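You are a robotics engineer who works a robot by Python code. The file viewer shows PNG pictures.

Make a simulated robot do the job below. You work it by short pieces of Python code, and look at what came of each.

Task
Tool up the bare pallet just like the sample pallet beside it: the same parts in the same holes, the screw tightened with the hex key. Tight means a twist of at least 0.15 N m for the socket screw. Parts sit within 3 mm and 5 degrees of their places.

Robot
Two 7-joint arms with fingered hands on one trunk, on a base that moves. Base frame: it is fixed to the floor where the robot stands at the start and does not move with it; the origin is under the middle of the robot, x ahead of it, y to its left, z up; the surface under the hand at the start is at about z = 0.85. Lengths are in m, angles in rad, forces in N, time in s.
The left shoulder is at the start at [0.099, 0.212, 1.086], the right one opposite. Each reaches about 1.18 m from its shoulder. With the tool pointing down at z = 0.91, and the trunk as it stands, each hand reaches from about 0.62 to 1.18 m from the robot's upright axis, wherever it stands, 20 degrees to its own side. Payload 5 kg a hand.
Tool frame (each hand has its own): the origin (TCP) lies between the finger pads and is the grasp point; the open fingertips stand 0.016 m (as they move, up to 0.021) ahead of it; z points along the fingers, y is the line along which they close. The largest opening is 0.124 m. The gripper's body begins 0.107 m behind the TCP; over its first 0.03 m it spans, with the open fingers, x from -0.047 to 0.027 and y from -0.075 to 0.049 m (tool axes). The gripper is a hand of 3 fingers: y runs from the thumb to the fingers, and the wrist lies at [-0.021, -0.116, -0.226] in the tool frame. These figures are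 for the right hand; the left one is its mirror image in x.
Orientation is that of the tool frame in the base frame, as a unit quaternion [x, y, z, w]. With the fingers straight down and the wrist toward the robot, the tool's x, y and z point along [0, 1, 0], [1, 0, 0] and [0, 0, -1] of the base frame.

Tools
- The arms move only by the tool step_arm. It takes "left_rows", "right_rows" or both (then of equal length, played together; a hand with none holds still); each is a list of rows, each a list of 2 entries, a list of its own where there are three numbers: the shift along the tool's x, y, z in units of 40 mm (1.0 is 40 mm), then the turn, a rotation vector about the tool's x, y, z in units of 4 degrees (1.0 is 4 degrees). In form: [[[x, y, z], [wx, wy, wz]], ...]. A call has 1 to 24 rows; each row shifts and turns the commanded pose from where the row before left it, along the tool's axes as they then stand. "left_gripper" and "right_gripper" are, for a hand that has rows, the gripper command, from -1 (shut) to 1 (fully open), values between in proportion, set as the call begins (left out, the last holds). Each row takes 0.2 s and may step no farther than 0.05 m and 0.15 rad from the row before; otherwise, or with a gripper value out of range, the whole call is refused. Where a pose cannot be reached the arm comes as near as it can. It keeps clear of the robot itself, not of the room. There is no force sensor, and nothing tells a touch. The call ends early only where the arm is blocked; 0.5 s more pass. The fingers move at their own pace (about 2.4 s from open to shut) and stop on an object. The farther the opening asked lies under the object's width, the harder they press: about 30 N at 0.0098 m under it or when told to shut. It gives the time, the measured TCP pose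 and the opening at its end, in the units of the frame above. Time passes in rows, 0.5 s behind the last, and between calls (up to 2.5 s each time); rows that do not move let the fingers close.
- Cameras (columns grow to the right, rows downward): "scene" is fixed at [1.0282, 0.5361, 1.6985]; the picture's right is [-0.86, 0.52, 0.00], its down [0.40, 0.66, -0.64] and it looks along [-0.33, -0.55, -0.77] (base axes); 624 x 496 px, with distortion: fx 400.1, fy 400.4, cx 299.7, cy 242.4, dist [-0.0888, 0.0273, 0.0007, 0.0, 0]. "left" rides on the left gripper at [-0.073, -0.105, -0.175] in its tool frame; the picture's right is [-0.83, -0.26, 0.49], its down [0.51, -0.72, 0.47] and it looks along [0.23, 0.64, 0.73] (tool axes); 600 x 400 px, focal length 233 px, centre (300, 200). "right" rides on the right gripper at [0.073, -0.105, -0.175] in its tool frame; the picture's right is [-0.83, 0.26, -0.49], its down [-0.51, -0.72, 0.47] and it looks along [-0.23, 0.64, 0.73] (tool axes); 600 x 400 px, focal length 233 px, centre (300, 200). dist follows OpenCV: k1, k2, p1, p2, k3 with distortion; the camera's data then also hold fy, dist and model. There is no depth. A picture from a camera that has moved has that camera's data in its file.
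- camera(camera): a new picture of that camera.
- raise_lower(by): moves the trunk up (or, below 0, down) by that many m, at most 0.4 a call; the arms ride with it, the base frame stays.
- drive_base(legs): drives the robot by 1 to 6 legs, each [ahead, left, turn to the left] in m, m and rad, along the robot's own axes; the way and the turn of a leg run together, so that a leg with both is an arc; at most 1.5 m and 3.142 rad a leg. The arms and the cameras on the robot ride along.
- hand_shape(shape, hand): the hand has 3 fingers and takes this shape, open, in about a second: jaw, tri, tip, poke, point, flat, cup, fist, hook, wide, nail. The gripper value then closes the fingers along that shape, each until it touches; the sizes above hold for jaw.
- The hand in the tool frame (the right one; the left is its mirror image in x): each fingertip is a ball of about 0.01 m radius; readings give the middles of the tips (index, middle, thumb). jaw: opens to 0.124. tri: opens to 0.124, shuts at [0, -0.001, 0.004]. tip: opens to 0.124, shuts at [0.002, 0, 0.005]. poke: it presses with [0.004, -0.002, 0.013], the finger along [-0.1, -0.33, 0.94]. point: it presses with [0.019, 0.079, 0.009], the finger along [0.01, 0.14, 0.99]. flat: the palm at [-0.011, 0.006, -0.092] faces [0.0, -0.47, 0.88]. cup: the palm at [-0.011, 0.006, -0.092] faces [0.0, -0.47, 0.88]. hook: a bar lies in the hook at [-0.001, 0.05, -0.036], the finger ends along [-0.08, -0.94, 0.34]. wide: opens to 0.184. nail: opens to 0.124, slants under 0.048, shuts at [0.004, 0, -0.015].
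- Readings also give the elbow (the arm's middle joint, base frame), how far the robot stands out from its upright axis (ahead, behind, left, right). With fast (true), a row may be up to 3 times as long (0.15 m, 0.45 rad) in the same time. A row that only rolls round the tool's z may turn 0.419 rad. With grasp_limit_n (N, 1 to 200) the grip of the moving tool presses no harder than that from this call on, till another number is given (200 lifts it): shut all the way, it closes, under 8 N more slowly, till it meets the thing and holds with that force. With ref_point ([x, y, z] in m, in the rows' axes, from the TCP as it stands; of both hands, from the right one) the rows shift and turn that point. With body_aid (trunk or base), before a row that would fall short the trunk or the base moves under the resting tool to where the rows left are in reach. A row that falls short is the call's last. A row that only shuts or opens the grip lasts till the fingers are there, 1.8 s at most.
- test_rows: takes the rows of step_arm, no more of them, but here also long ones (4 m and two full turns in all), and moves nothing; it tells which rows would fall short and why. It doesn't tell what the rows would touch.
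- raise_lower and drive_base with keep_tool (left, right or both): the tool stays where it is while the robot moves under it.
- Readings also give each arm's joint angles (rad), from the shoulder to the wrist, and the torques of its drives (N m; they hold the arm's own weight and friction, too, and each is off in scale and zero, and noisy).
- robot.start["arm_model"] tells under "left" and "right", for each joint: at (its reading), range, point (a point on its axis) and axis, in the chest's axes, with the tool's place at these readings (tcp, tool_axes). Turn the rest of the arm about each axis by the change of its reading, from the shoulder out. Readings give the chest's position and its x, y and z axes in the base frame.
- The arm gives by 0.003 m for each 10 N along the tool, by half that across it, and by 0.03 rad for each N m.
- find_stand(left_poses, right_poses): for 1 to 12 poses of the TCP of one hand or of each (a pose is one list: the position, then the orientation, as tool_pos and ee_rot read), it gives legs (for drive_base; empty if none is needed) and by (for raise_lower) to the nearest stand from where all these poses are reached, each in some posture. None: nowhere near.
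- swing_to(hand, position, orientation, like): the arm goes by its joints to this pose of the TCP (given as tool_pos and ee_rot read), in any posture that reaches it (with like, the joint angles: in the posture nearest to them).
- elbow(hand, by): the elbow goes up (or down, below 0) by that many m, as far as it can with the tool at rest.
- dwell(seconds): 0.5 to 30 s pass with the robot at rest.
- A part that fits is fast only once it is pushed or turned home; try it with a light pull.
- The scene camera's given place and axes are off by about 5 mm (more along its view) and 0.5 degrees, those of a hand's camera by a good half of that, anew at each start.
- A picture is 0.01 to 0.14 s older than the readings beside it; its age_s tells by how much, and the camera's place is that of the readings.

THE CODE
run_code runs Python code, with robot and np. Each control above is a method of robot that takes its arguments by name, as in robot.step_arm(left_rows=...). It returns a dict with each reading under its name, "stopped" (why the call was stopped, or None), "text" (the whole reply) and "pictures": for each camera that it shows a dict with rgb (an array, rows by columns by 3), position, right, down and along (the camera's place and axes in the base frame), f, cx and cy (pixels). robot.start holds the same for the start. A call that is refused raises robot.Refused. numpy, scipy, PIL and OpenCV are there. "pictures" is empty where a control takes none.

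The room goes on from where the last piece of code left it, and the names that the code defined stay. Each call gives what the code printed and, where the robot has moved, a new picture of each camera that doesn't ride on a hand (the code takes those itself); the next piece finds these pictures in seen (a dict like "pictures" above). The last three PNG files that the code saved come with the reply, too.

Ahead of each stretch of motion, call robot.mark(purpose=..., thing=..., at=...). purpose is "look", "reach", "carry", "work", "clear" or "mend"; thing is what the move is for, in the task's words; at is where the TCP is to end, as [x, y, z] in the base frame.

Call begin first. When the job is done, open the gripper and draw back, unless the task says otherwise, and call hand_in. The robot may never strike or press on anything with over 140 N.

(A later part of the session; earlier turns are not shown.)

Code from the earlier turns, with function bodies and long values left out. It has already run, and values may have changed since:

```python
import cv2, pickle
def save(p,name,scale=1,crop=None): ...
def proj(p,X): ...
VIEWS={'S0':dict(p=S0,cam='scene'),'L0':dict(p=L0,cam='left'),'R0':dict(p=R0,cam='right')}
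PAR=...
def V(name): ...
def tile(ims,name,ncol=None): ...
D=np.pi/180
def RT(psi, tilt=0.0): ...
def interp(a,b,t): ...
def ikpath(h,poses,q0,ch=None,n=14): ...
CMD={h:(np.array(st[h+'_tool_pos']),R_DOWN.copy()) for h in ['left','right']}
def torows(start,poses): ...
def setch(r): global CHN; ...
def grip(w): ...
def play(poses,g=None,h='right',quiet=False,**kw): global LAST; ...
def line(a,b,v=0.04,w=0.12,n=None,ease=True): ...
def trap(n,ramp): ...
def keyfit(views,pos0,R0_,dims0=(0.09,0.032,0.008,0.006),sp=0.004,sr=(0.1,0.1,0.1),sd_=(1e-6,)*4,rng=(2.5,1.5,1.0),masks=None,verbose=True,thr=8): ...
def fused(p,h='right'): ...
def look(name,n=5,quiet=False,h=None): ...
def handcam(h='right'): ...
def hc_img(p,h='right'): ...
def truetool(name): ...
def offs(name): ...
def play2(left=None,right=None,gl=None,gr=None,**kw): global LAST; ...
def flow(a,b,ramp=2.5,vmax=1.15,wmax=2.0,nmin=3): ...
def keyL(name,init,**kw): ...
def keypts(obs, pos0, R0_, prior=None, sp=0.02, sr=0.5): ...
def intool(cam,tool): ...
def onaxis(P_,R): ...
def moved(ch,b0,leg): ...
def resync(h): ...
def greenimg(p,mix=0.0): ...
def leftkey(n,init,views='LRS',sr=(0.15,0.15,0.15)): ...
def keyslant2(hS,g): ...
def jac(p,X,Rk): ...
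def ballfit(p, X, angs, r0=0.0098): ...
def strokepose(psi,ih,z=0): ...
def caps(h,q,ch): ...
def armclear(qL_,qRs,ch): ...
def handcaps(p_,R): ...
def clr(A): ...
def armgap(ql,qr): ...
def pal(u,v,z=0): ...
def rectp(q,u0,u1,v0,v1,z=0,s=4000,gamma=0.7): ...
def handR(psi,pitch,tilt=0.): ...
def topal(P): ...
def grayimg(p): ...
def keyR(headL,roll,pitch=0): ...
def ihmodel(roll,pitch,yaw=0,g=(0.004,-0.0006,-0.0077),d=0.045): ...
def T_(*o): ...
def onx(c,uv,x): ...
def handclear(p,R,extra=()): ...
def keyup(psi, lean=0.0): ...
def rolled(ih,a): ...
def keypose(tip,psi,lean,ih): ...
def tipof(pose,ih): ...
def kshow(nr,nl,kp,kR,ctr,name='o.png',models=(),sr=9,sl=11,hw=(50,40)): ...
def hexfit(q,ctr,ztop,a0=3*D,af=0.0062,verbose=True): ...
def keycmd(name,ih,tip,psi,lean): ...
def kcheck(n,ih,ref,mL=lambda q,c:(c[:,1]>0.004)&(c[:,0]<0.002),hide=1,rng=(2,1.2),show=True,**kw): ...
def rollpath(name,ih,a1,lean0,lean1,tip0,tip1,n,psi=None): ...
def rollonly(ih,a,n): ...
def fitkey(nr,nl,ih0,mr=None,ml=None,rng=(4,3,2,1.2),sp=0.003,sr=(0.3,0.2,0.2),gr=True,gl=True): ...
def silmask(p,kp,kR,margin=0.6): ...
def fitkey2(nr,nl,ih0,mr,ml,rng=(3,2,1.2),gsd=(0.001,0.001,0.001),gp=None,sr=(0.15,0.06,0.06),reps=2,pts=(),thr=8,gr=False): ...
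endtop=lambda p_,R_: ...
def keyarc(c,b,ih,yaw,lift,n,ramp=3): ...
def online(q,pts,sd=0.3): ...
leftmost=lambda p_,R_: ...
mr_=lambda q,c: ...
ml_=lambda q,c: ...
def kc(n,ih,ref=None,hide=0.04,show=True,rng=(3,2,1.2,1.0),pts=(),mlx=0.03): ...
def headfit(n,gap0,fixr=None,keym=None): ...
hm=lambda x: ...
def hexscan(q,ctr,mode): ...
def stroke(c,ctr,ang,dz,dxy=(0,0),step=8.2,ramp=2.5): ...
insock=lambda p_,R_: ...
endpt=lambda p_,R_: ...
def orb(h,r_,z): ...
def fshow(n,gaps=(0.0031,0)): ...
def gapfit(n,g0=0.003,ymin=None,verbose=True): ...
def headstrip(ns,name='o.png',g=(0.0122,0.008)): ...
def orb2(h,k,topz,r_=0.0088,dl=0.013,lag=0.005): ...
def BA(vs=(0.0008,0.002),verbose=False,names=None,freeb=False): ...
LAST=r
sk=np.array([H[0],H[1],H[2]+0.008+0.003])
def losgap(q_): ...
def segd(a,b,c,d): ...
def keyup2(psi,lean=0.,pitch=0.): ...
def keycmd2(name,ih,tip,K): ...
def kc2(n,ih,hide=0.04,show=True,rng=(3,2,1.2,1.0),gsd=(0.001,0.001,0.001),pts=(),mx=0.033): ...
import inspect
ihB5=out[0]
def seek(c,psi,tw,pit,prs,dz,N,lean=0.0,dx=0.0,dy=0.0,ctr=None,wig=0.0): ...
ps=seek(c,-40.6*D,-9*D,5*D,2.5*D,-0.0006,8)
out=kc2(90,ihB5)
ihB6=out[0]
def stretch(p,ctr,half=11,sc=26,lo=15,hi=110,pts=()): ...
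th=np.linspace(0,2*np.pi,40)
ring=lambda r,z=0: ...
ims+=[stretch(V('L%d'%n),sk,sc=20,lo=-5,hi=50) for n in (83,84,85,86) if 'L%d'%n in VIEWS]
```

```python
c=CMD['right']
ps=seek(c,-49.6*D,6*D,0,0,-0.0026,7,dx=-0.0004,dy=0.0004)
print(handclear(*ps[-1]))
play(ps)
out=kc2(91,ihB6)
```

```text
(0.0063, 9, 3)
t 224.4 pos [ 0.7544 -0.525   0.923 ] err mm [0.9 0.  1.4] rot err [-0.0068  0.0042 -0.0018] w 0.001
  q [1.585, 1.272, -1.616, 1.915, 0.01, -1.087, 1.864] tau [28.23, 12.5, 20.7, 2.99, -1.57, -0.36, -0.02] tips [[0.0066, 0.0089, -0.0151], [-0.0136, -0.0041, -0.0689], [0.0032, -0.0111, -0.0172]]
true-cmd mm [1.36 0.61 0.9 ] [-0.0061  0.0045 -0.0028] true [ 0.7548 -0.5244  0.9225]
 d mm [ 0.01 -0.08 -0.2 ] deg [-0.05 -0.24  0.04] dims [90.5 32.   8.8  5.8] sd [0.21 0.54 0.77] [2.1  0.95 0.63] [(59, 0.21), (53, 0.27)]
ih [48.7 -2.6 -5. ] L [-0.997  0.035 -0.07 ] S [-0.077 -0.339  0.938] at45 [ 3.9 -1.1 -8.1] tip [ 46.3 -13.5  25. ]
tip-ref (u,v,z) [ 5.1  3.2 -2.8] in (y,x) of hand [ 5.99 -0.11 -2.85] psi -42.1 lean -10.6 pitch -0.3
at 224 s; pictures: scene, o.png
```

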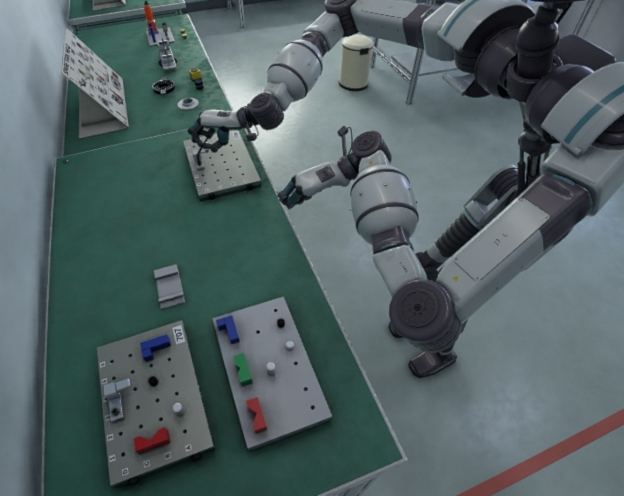

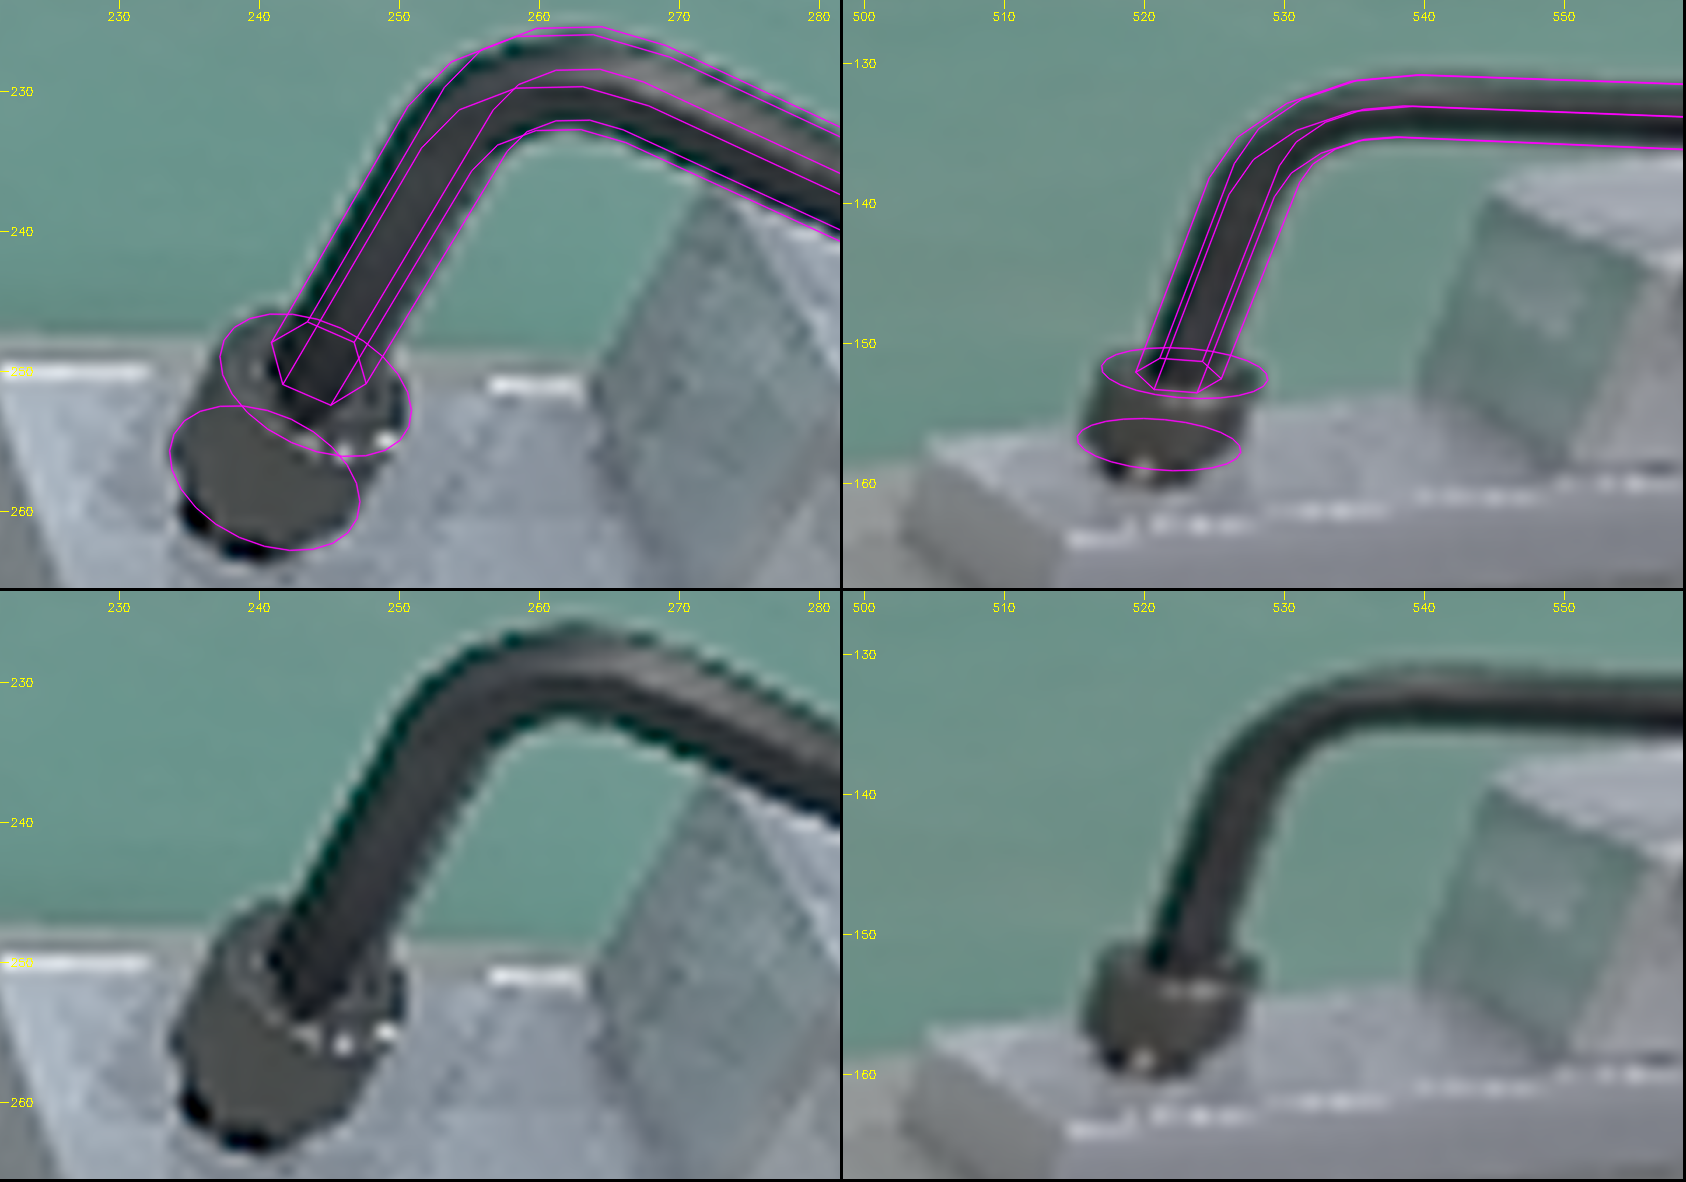

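```python
ihB7=out[0]
c=CMD['right']
ps=seek(c,-43.6*D,-1.0*D,0,0,-0.0013,4,dy=-0.0004)
print(handclear(*ps[-1]))
play(ps)
out=kc2(92,ihB6)
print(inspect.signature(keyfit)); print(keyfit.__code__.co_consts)
```

```text
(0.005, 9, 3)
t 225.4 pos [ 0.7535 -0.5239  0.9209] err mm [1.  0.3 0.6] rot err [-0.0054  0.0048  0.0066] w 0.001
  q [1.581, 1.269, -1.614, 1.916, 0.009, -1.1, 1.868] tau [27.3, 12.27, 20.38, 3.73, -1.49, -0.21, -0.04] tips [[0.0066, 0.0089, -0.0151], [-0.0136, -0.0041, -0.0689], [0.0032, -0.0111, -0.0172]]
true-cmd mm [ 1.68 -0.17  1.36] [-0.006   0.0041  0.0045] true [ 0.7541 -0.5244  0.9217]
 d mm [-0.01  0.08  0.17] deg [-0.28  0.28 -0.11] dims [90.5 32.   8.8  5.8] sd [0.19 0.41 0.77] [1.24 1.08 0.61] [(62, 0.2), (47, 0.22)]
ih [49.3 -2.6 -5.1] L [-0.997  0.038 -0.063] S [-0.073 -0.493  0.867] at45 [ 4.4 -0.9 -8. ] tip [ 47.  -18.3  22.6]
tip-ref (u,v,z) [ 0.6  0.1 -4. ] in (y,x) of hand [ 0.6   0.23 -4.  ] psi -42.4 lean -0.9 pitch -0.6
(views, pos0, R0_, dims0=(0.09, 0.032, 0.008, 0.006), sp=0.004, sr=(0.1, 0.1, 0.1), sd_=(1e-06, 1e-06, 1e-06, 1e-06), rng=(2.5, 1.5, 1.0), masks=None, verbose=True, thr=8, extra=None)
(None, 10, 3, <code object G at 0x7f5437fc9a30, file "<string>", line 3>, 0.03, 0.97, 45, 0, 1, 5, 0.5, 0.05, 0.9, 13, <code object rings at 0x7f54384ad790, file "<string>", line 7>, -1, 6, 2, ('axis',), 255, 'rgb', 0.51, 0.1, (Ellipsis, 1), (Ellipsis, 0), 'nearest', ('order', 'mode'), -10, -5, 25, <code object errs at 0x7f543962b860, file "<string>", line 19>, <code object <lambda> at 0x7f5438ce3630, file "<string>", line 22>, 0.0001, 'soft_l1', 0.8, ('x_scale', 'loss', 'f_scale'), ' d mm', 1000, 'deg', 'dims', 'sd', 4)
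at 225 s; pictures: scene, o.png
```

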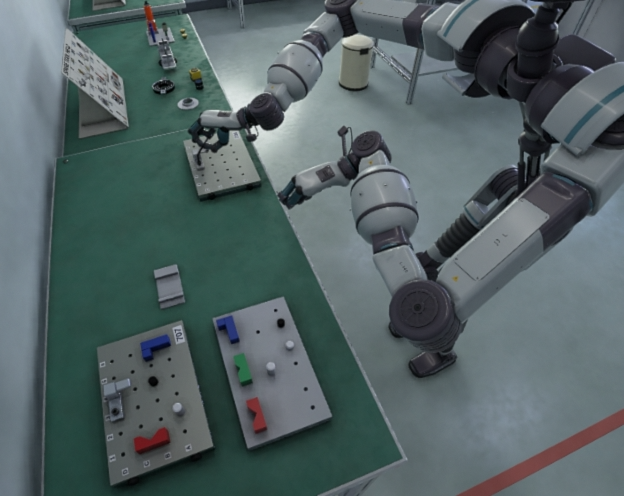

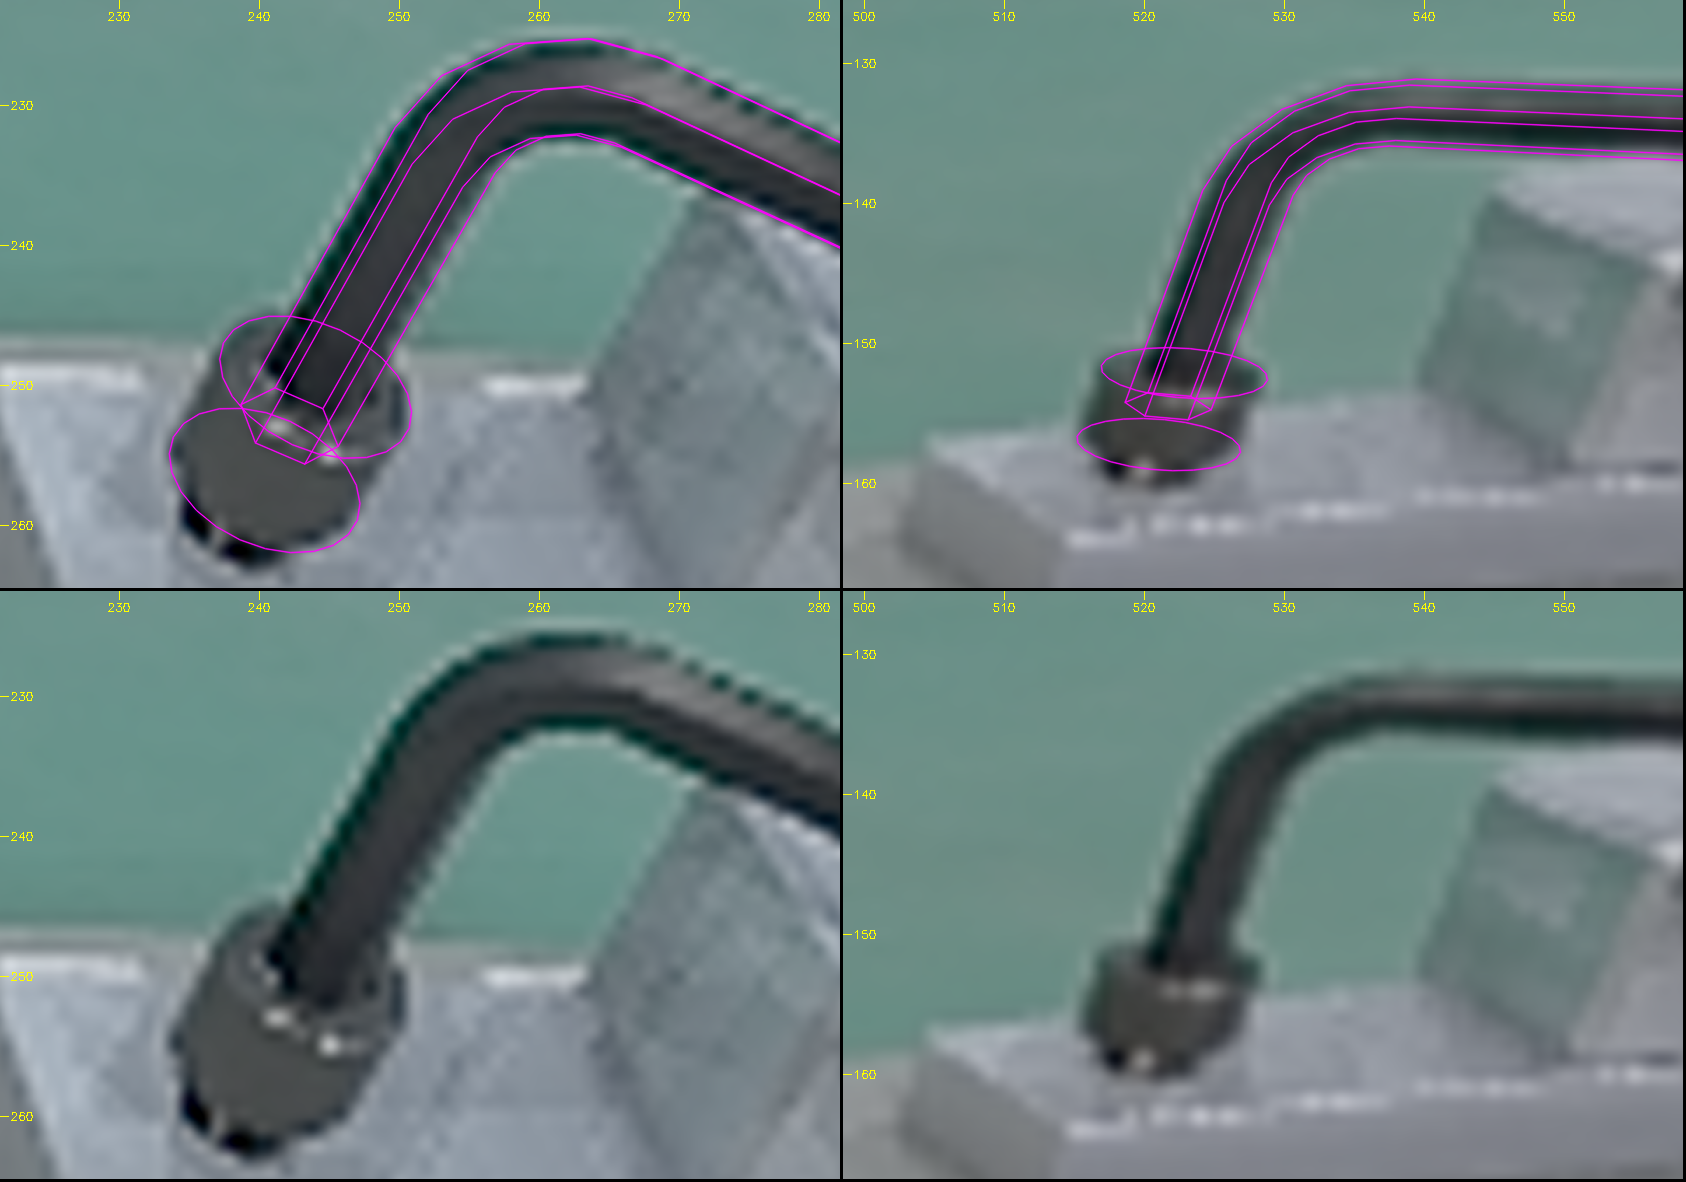

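```python
ihB8=out[0]; kp8,kR8=out[1],out[2]
c=CMD['right']
b=(c[0]+c[1]@np.array([0,-0.0015,0.0008]),c[1])
robot.mark(purpose='work',thing='hex key: let it stand in the screw',at=b[0].tolist())
play([c,c]+line(c,b,n=3),g=grip(0.0058))
out=kc2(93,ihB8)
print((out[1]+out[2]@np.array([0.045,0,0])-kp8-kR8@np.array([0.045,0,0]))*1000)
```

```text
t 227.1 pos [ 0.7527 -0.5237  0.9193] err mm [ 0.8 -0.2  0.4] rot err [-0.0062  0.0066  0.0061] w 0.0054
  q [1.576, 1.269, -1.614, 1.916, 0.005, -1.098, 1.871] tau [27.79, 11.75, 20.33, 3.66, -1.39, -0.28, 0.0] tips [[0.0055, 0.0127, -0.0137], [-0.0132, -0.0052, -0.0578], [0.003, -0.014, -0.0172]]
true-cmd mm [ 1.82 -0.58  0.63] [-0.0061  0.0049  0.0055] true [ 0.7537 -0.5241  0.9195]
 d mm [ 0.15 -0.29 -0.59] deg [ 2.21 -0.53  0.19] dims [90.5 32.   8.8  5.8] sd [0.23 0.4  0.86] [3.12 1.15 0.64] [(58, 0.18), (49, 0.23)]
ih [47.4 -1.1 -7.5] L [-1.     0.002  0.003] S [ 0.001 -0.473  0.881] at45 [ 2.4 -1.  -7.4] tip [ 47.4 -16.2  20.6]
tip-ref (u,v,z) [ 0.9  0.1 -3.4] in (y,x) of hand [ 0.85  0.37 -3.39] psi -42.1 lean -2.3 pitch -4.8
[-1.6246 -1.3195 -2.8532]
at 227 s; pictures: scene, o.png
```

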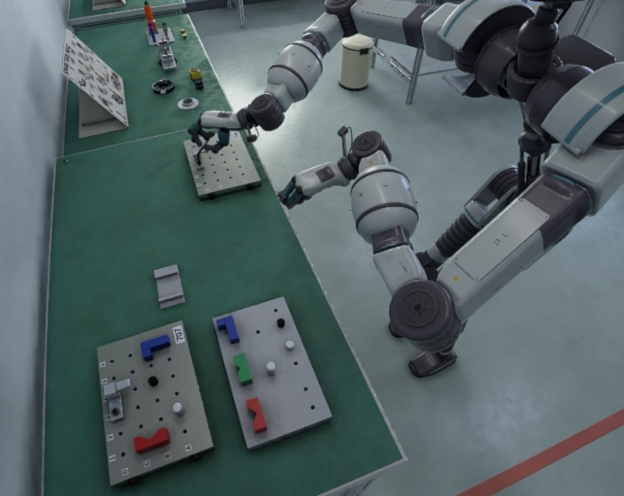

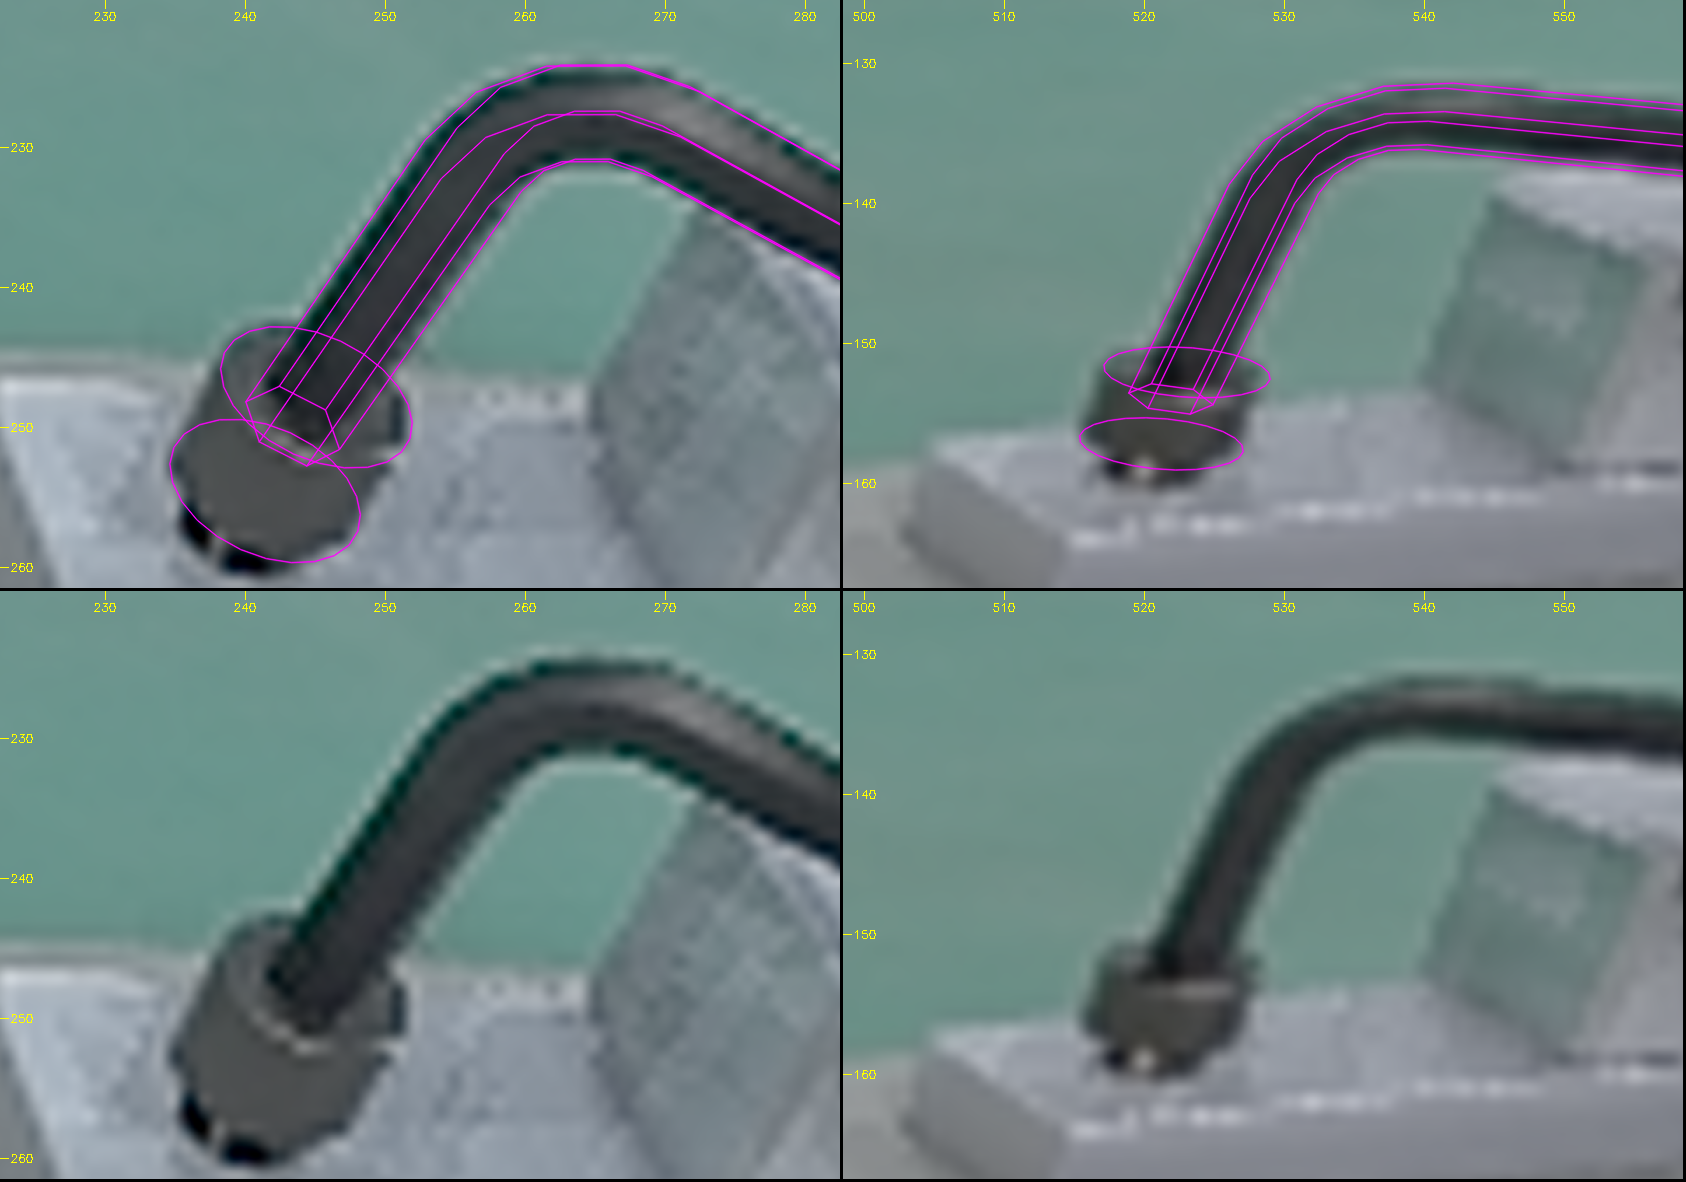

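```python
ihB9=out[0]; kp9,kR9=out[1],out[2]
c=CMD['right']
play([c,c,c],g=grip(0.012))
out=kc2(94,ihB9)
print((out[1]+out[2]@np.array([0.045,0,0])-kp9-kR9@np.array([0.045,0,0]))*1000)
save(V('R94'),'r.png',2)
```

```text
t 228.1 pos [ 0.7526 -0.5237  0.9193] err mm [ 0.7 -0.2  0.4] rot err [-0.0062  0.0066  0.0061] w 0.0099
  q [1.576, 1.269, -1.614, 1.916, 0.005, -1.098, 1.871] tau [27.67, 12.04, 20.33, 3.52, -1.45, -0.24, 0.0] tips [[0.006, 0.0156, -0.0144], [-0.0132, -0.0053, -0.0568], [0.0025, -0.0171, -0.0152]]
true-cmd mm [ 1.72 -0.56  0.7 ] [-0.0059  0.0046  0.0056] true [ 0.7536 -0.5241  0.9196]
 d mm [ 0.01 -0.02 -0.02] deg [-0.07 -0.07  0.07] dims [90.5 32.   8.8  5.8] sd [0.23 0.45 0.82] [2.29 1.14 0.64] [(60, 0.24), (50, 0.25)]
ih [47.4 -1.2 -7.7] L [-1.     0.008  0.011] S [ 0.006 -0.457  0.889] at45 [ 2.4 -0.9 -7.3] tip [ 47.6 -15.9  20.7]
tip-ref (u,v,z) [ 1.2  0.2 -3.2] in (y,x) of hand [ 1.12  0.45 -3.18] psi -41.6 lean -3.4 pitch -5.1
[ 0.0262 -0.0859 -0.0203]
at 228 s; pictures: scene, o.png, r.png
```

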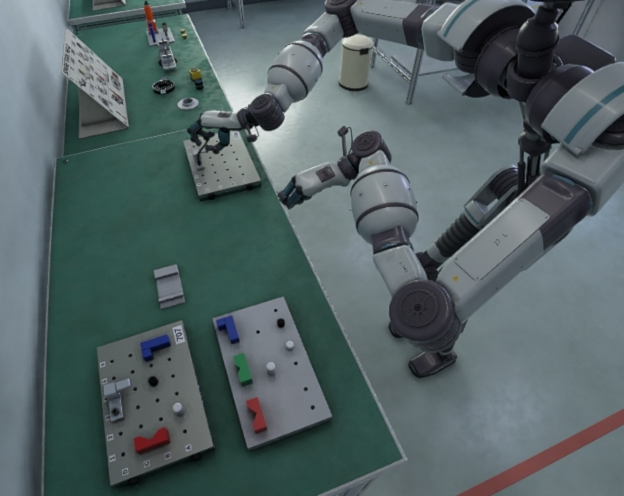

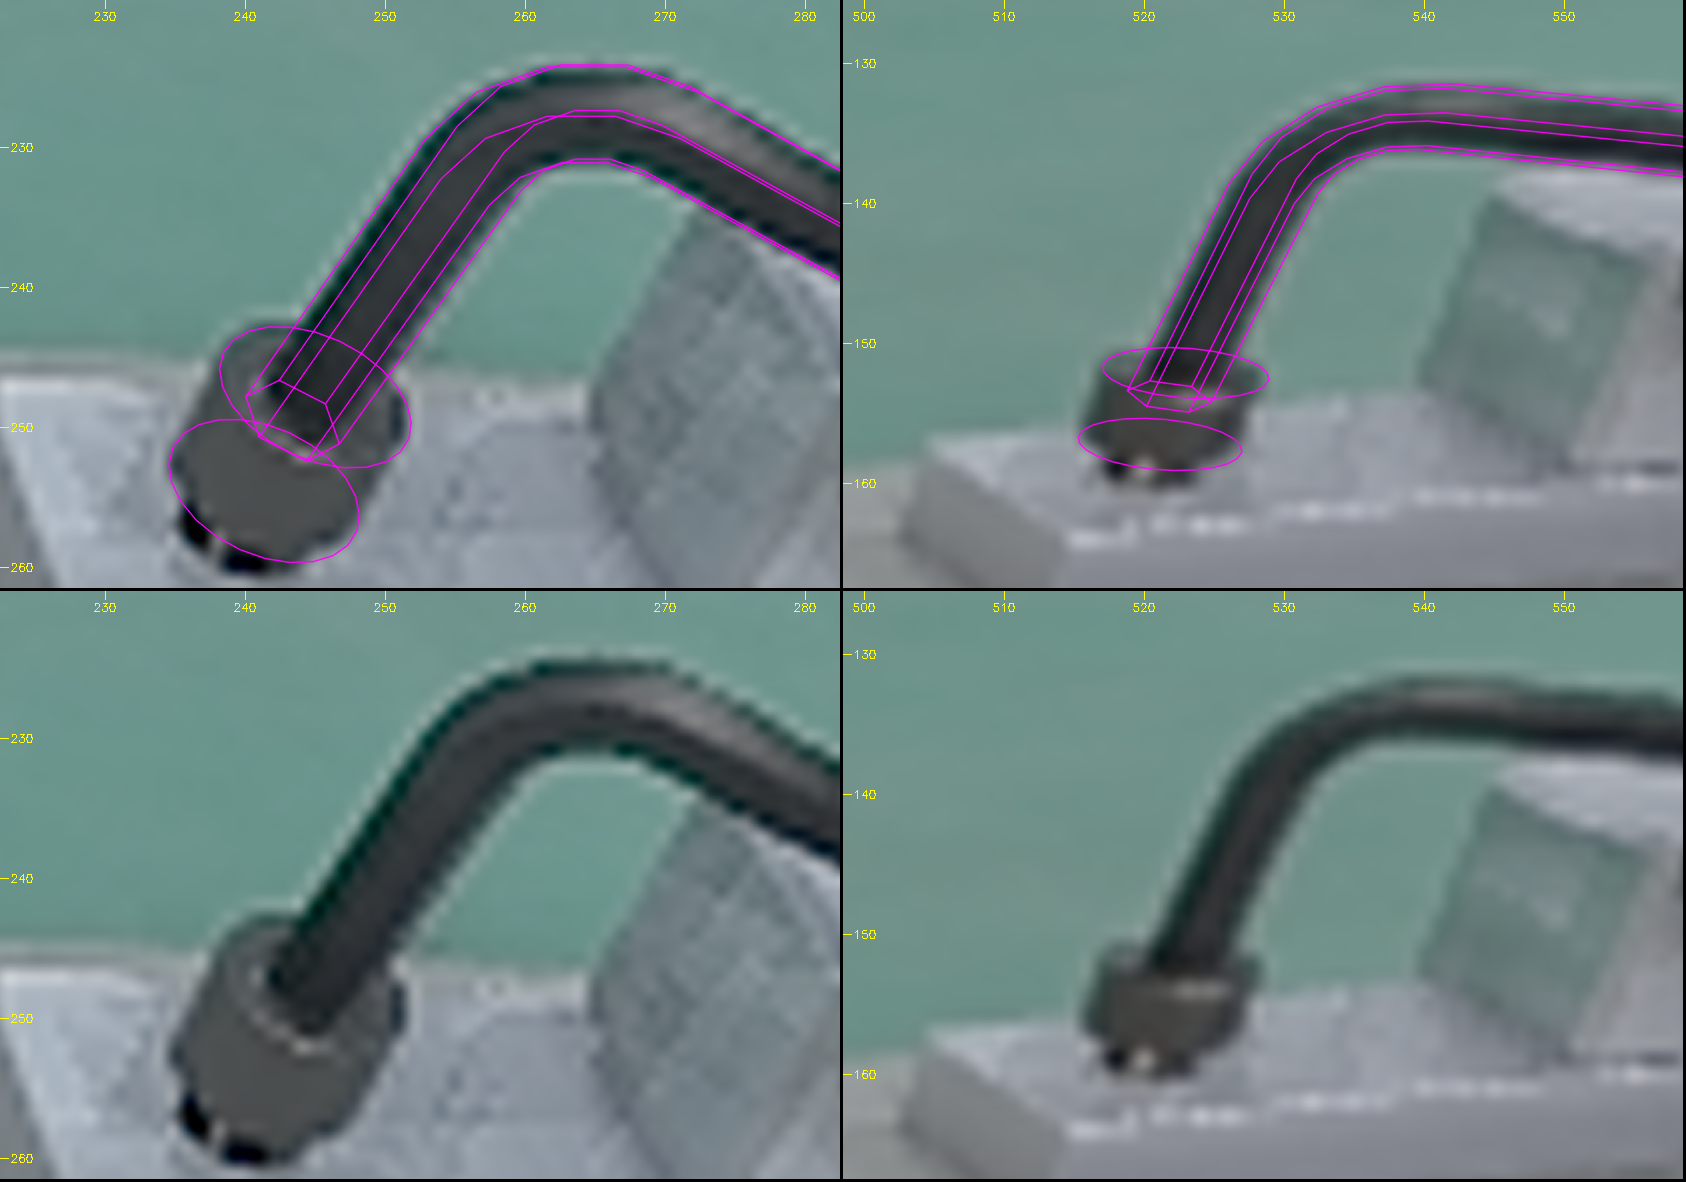

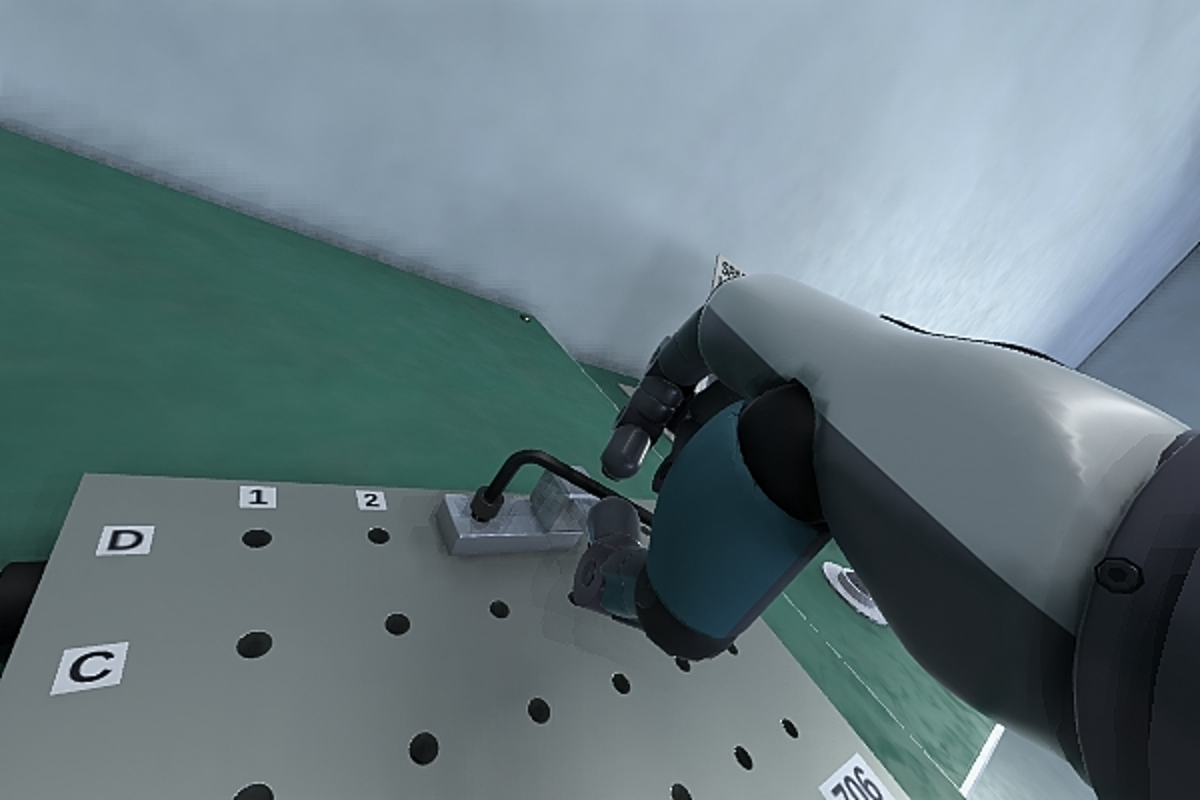

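```python
kpS,kRS=out[1],out[2]
azL=np.arctan2(kRS[1,0],kRS[0,0]); print('L heading',np.degrees(azL),'sk',sk, 'plate z',PAR['b'])
rodpt=lambda r: kpS+kRS@np.array([r,0,0])
print('rod at 80',rodpt(0.080),(rodpt(0.080)-sk)*1000, topal(rodpt(0.08)),topal(rodpt(0.0905)))
IDX=np.array([0.009,0.071,0.004])
Rc=RT(-38*D,-15*D); print(Rc)
def crankpose(az,z,r=0.079,R=None,idx=None):
    R=Rc if R is None else R; idx=IDX if idx is None else idx
    ball=np.array([sk[0]+r*np.cos(az),sk[1]+r*np.sin(az),z])
    return (ball-R@idx,R)
zr=rodpt(0.078)[2]
ps=[crankpose(azL+15*D-a*D,zr) for a in range(0,361,20)]
q0=np.array(LAST['right_joint angles']); ql=np.array(LAST['left_joint angles'])
pre=line(CMD['right'],ps[0],n=8)
res=ikpath('right',pre+ps,q0,CHN)
print(type(res), len(res))
np.set_printoptions(linewidth=160)
print(res)
print([ (j['range']) for j in robot.start['arm_model']['right']['joints']] if 'joints' in robot.start['arm_model']['right'] else robot.start['arm_model']['right'].keys())
```

```text
L heading -131.62939013654383 sk [ 0.7836 -0.4849  0.9009] plate z [ 0.7209 -0.4934  0.8777 -0.187 ]
rod at 80 [ 0.7285 -0.5457  0.9225] [-55.0754 -60.831   21.5973] [ 77.2 150.   44.8] [ 71.8 159.   43.9]
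[[ 0.6157  0.7612 -0.204 ]
 [ 0.788  -0.5947  0.1593]
 [ 0.     -0.2588 -0.9659]]
<class 'list'> 27
[(array([ 1.5624,  1.2773, -1.5846,  1.9194,  0.0559, -1.0883,  1.8373]), np.float64(2.9068057531337e-16)), (array([ 1.5781,  1.2945, -1.5564,  1.9211,  0.1976, -1.0596,  1.7287]), np.float64(2.487442740152627e-16)), (array([ 1.6112,  1.3104, -1.5313,  1.9095,  0.4047, -1.0397,  1.5705]), np.float64(2.9448459521002974e-16)), (array([ 1.6499,  1.3166, -1.509 ,  1.8777,  0.6398, -1.0486,  1.3872]), np.float64(2.8151640786194274e-16)), (array([ 1.6824,  1.3108, -1.4878,  1.8284,  0.8579, -1.0907,  1.2132]), np.float64(5.515692944751407e-16)), (array([ 1.7027,  1.2968, -1.4679,  1.7733,  1.0259, -1.1511,  1.076 ]), np.float64(2.706936676253559e-16)), (array([ 1.7107,  1.2824, -1.4512,  1.7284,  1.1301, -1.2049,  0.9887]), np.float64(2.0670652124185528e-16)), (array([ 1.7078,  1.2759, -1.4385,  1.7103,  1.1654, -1.2287,  0.9572]), np.float64(2.5422815953502505e-16)), (array([ 1.6997,  1.2756, -1.4286,  1.7103,  1.1637, -1.2311,  0.9561]), np.float64(2.0907448463288787e-16)), (array([ 1.6839,  1.3148, -1.4228,  1.7926,  1.1483, -1.2396,  1.0017]), np.float64(1.5947841074081205e-16)), (array([ 1.6706,  1.3352, -1.4174,  1.8682,  1.1285, -1.2561,  1.0575]), np.float64(4.0737152638397326e-16)), (array([ 1.661 ,  1.3325, -1.4118,  1.9279,  1.1071, -1.2808,  1.1172]), np.float64(4.177041855399998e-16)), (array([ 1.656 ,  1.3067, -1.4062,  1.9643,  1.0872, -1.3114,  1.1729]), np.float64(4.4359639794511684e-16)), (array([ 1.656 ,  1.2618, -1.401 ,  1.9724,  1.0717, -1.3429,  1.2168]), np.float64(2.698587728381819e-16)), (array([ 1.6606,  1.2057, -1.3969,  1.9512,  1.062 , -1.3689,  1.2421]), np.float64(4.0536801521905285e-16)), (array([ 1.6686,  1.1472, -1.3941,  1.9034,  1.0582, -1.3845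,  1.2454]), np.float64(2.3412439797554847e-16)), (array([ 1.6783,  1.0938, -1.392 ,  1.8355,  1.0598, -1.3877,  1.2265]), np.float64(5.08795575366712e-16)), (array([ 1.6879,  1.0506, -1.3898,  1.7557,  1.0661, -1.3797,  1.1886]), np.float64(3.8118592915520425e-16)), (array([ 1.6958,  1.0208, -1.3866,  1.6734,  1.0763, -1.3634,  1.1369]), np.float64(5.630208014516873e-16)), (array([ 1.7007,  1.0061, -1.3822,  1.598 ,  1.0895, -1.3427,  1.0779]), np.float64(3.1407394711856265e-16)), (array([ 1.702 ,  1.0077, -1.3763,  1.5384,  1.1045, -1.321 ,  1.0187]), np.float64(4.033455078756649e-16)), (array([ 1.6989,  1.0259, -1.3695,  1.5021,  1.1198, -1.3008,  0.9663]), np.float64(3.5209193545038117e-16)), (array([ 1.6914,  1.0598, -1.3623,  1.494 ,  1.1339, -1.2835,  0.9264]), np.float64(2.516265281687751e-16)), (array([ 1.6796,  1.1067, -1.3556,  1.5152,  1.1452, -1.2697,  0.9034]), np.float64(4.0818268577242027e-16)), (array([ 1.6645,  1.162 , -1.3499,  1.5628,  1.1525, -1.2594,  0.8993]), np.float64(2.632082305380527e-16)), (array([ 1.6475,  1.2195, -1.3457,  1.6306,  1.1541, -1.2529,  0.9142]), np.float64(2.62468542823158e-16)), (array([ 1.6306,  1.2718, -1.343 ,  1.7103,  1.149 , -1.2514,  0.9467]), np.float64(7.481057382333085e-16))]
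dict_keys(['at', 'range', 'point', 'axis', 'slides', 'tcp', 'tool_axes'])
at 228 s; pictures: none, as the robot has not moved
```

```python
print(np.array(robot.start['arm_model']['right']['range']).round(2).tolist())
print([round(armgap(ql,r[0]) if np.isscalar(armgap(ql,r[0])) else armgap(ql,r[0])[0],3) for r in res[::2]])
c=CMD['right']
w=(c[0]+0.028*(-c[1][:,2]*0.85+np.array([0,0,0.2])),c[1])
hov=crankpose(azL+15*D,zr+0.022)
# withdraw, then swing over
ps=[]
N=12
tt=trap(N,2.5)
for i,t in enumerate(tt):
    s=np.clip((t-0.12)/0.88,0,1); s=s*s*(3-2*s)*0.4+0.6*s
    u=min(1,t/0.2); u=np.sin(u*np.pi/2)
    base=(c[0]+(w[0]-c[0])*u,c[1])
    p,R=interp(base,hov,s)
    ps.append((p+np.array([0,0,0.010*np.sin(np.pi*s)]),R))
rows=torows(c,ps); print(np.round([[np.linalg.norm(r[0]),np.linalg.norm(r[1])] for r in rows],2).tolist())
# clearance of tips to the key while opening
def segd(P,a,b):
    t=np.clip((P-a)@(b-a)/((b-a)@(b-a)),0,1); return np.linalg.norm(P-a-t*(b-a))
for i,(p,R) in enumerate([c]+ps):
    t=0.2*i+0.3; wd=min(0.124,0.010+0.052*t); zz=-0.015+0.019*min(1,(wd-0.01)/0.038)
    o=[]
    for sg in (1,-1):
        ball=p+R@np.array([0.005,sg*(wd/2+0.010),zz]); nl=p+R@np.array([0.005,sg*(wd/2+0.012*min(1,(wd-0.01)/0.038)),zz+0.015])
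        o+=[round(1000*(segd(ball,kpS,rodpt(0.0905))-0.0135),1),round(1000*(segd(nl,kpS,rodpt(0.0905))-0.0035),1),topal(nl).round(0).tolist()]
    print(i,round(wd,3),o)
```

```text
[[-1.15, 2.97], [-0.4, 2.57], [-2.57, 2.57], [0.03, 2.51], [-2.86, 2.86], [-2.01, 2.01], [-3.0, 3.0]]
[np.float64(0.154), np.float64(0.181), np.float64(0.234), np.float64(0.248), np.float64(0.247), np.float64(0.234), np.float64(0.189), np.float64(0.162), np.float64(0.166), np.float64(0.204), np.float64(0.226), np.float64(0.232), np.float64(0.241), np.float64(0.247)]
[[0.16, 0.0], [0.34, 0.0], [0.33, 0.71], [0.19, 1.18], [0.21, 1.4], [0.21, 1.53], [0.2, 1.58], [0.18, 1.55], [0.16, 1.43], [0.14, 1.23], [0.08, 0.68], [0.03, 0.24]]
0 0.026 [np.float64(8.5), np.float64(18.9), [115.0, 130.0, 44.0], np.float64(10.1), np.float64(20.2), [90.0, 112.0, 26.0]]
1 0.036 [np.float64(14.3), np.float64(25.9), [121.0, 134.0, 49.0], np.float64(14.7), np.float64(26.2), [84.0, 108.0, 23.0]]
2 0.046 [np.float64(22.1), np.float64(32.7), [124.0, 137.0, 62.0], np.float64(20.0), np.float64(30.5), [75.0, 103.0, 26.0]]
3 0.057 [np.float64(31.1), np.float64(38.0), [122.0, 139.0, 73.0], np.float64(30.2), np.float64(36.9), [63.0, 99.0, 35.0]]
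4 0.067 [np.float64(36.1), np.float64(41.3), [121.0, 143.0, 76.0], np.float64(40.9), np.float64(46.7), [51.0, 97.0, 41.0]]
5 0.078 [np.float64(39.8), np.float64(43.3), [120.0, 146.0, 79.0], np.float64(53.5), np.float64(58.9), [37.0, 95.0, 48.0]]
6 0.088 [np.float64(41.3), np.float64(43.3), [117.0, 150.0, 79.0], np.float64(67.2), np.float64(72.8), [23.0, 94.0, 57.0]]
7 0.098 [np.float64(40.0), np.float64(41.0), [114.0, 153.0, 76.0], np.float64(81.0), np.float64(87.3), [8.0, 92.0, 65.0]]
8 0.109 [np.float64(36.2), np.float64(36.6), [110.0, 156.0, 71.0], np.float64(94.1), np.float64(101.3), [-6.0, 92.0, 73.0]]
9 0.119 [np.float64(30.9), np.float64(31.4), [107.0, 159.0, 64.0], np.float64(105.9), np.float64(114.1), [-18.0, 91.0, 80.0]]
10 0.124 [np.float64(24.1), np.float64(24.6), [102.0, 159.0, 57.0], np.float64(113.6), np.float64(122.7), [-27.0, 92.0, 86.0]]
11 0.124 [np.float64(19.4), np.float64(19.7), [97.0, 159.0, 53.0], np.float64(116.3), np.float64(125.9), [-30.0, 93.0, 89.0]]
12 0.124 [np.float64(17.7), np.float64(18.1), [96.0, 159.0, 52.0], np.float64(117.3), np.float64(127.0), [-31.0, 94.0, 90.0]]
at 228 s; pictures: none, as the robot has not moved
```

```python
robot.mark(purpose='reach',thing='hex key long arm, to turn the screw',at=hov[0].tolist())
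c=CMD['right']
w=(c[0]+0.028*(-c[1][:,2]*0.85+np.array([0,0,0.2])),c[1])
play(line(c,w,n=3),g=grip(0.018),quiet=True)
ps=[(p+np.array([0,0,0.008*np.sin(np.pi*t)]),R) for t in trap(9,2.2) for p,R in [interp(w,hov,t)]]
play(ps,g=1.0)
look('R95',quiet=True); look('L95',quiet=True); BA(); offs('R95')
tt_=truetool('R95')
tips=np.array(LAST['right_fingertips']); print(tips)
balls=[(tt_[0]+tt_[1]@t,0.01) for t in tips]
print([topal(b[0]) for b in balls])
save(V('R95'),'r.png',2); save(V('L95'),'l.png',2)
```

```text
t 231.4 pos [ 0.6909 -0.5199  0.9678] err mm [1.5 1.1 0.9] rot err [-0.0055  0.0008  0.0032] w 0.1113
  q [1.857, 1.281, -1.567, 1.719, 1.204, -1.237, 0.958] tau [30.54, 3.75, 21.72, 0.96, -0.54, 0.55, -0.05] tips [[-0.0001, 0.0709, 0.0033], [-0.0132, -0.0053, -0.0568], [0.0, -0.0718, 0.0025]]
true-cmd mm [ 1.95 -0.32  0.92] [-0.0055 -0.0005  0.001 ] true [ 0.6913 -0.5214  0.9678]
[[-0.0001  0.0709  0.0033]
 [-0.0132 -0.0053 -0.0568]
 [ 0.     -0.0718  0.0025]]
[array([ 96.3, 164.1,  68.8]), array([ 38.6, 148.8, 146.5]), array([-26.1, 100.9, 106. ])]
at 238 s; pictures: scene, r.png, l.png
```

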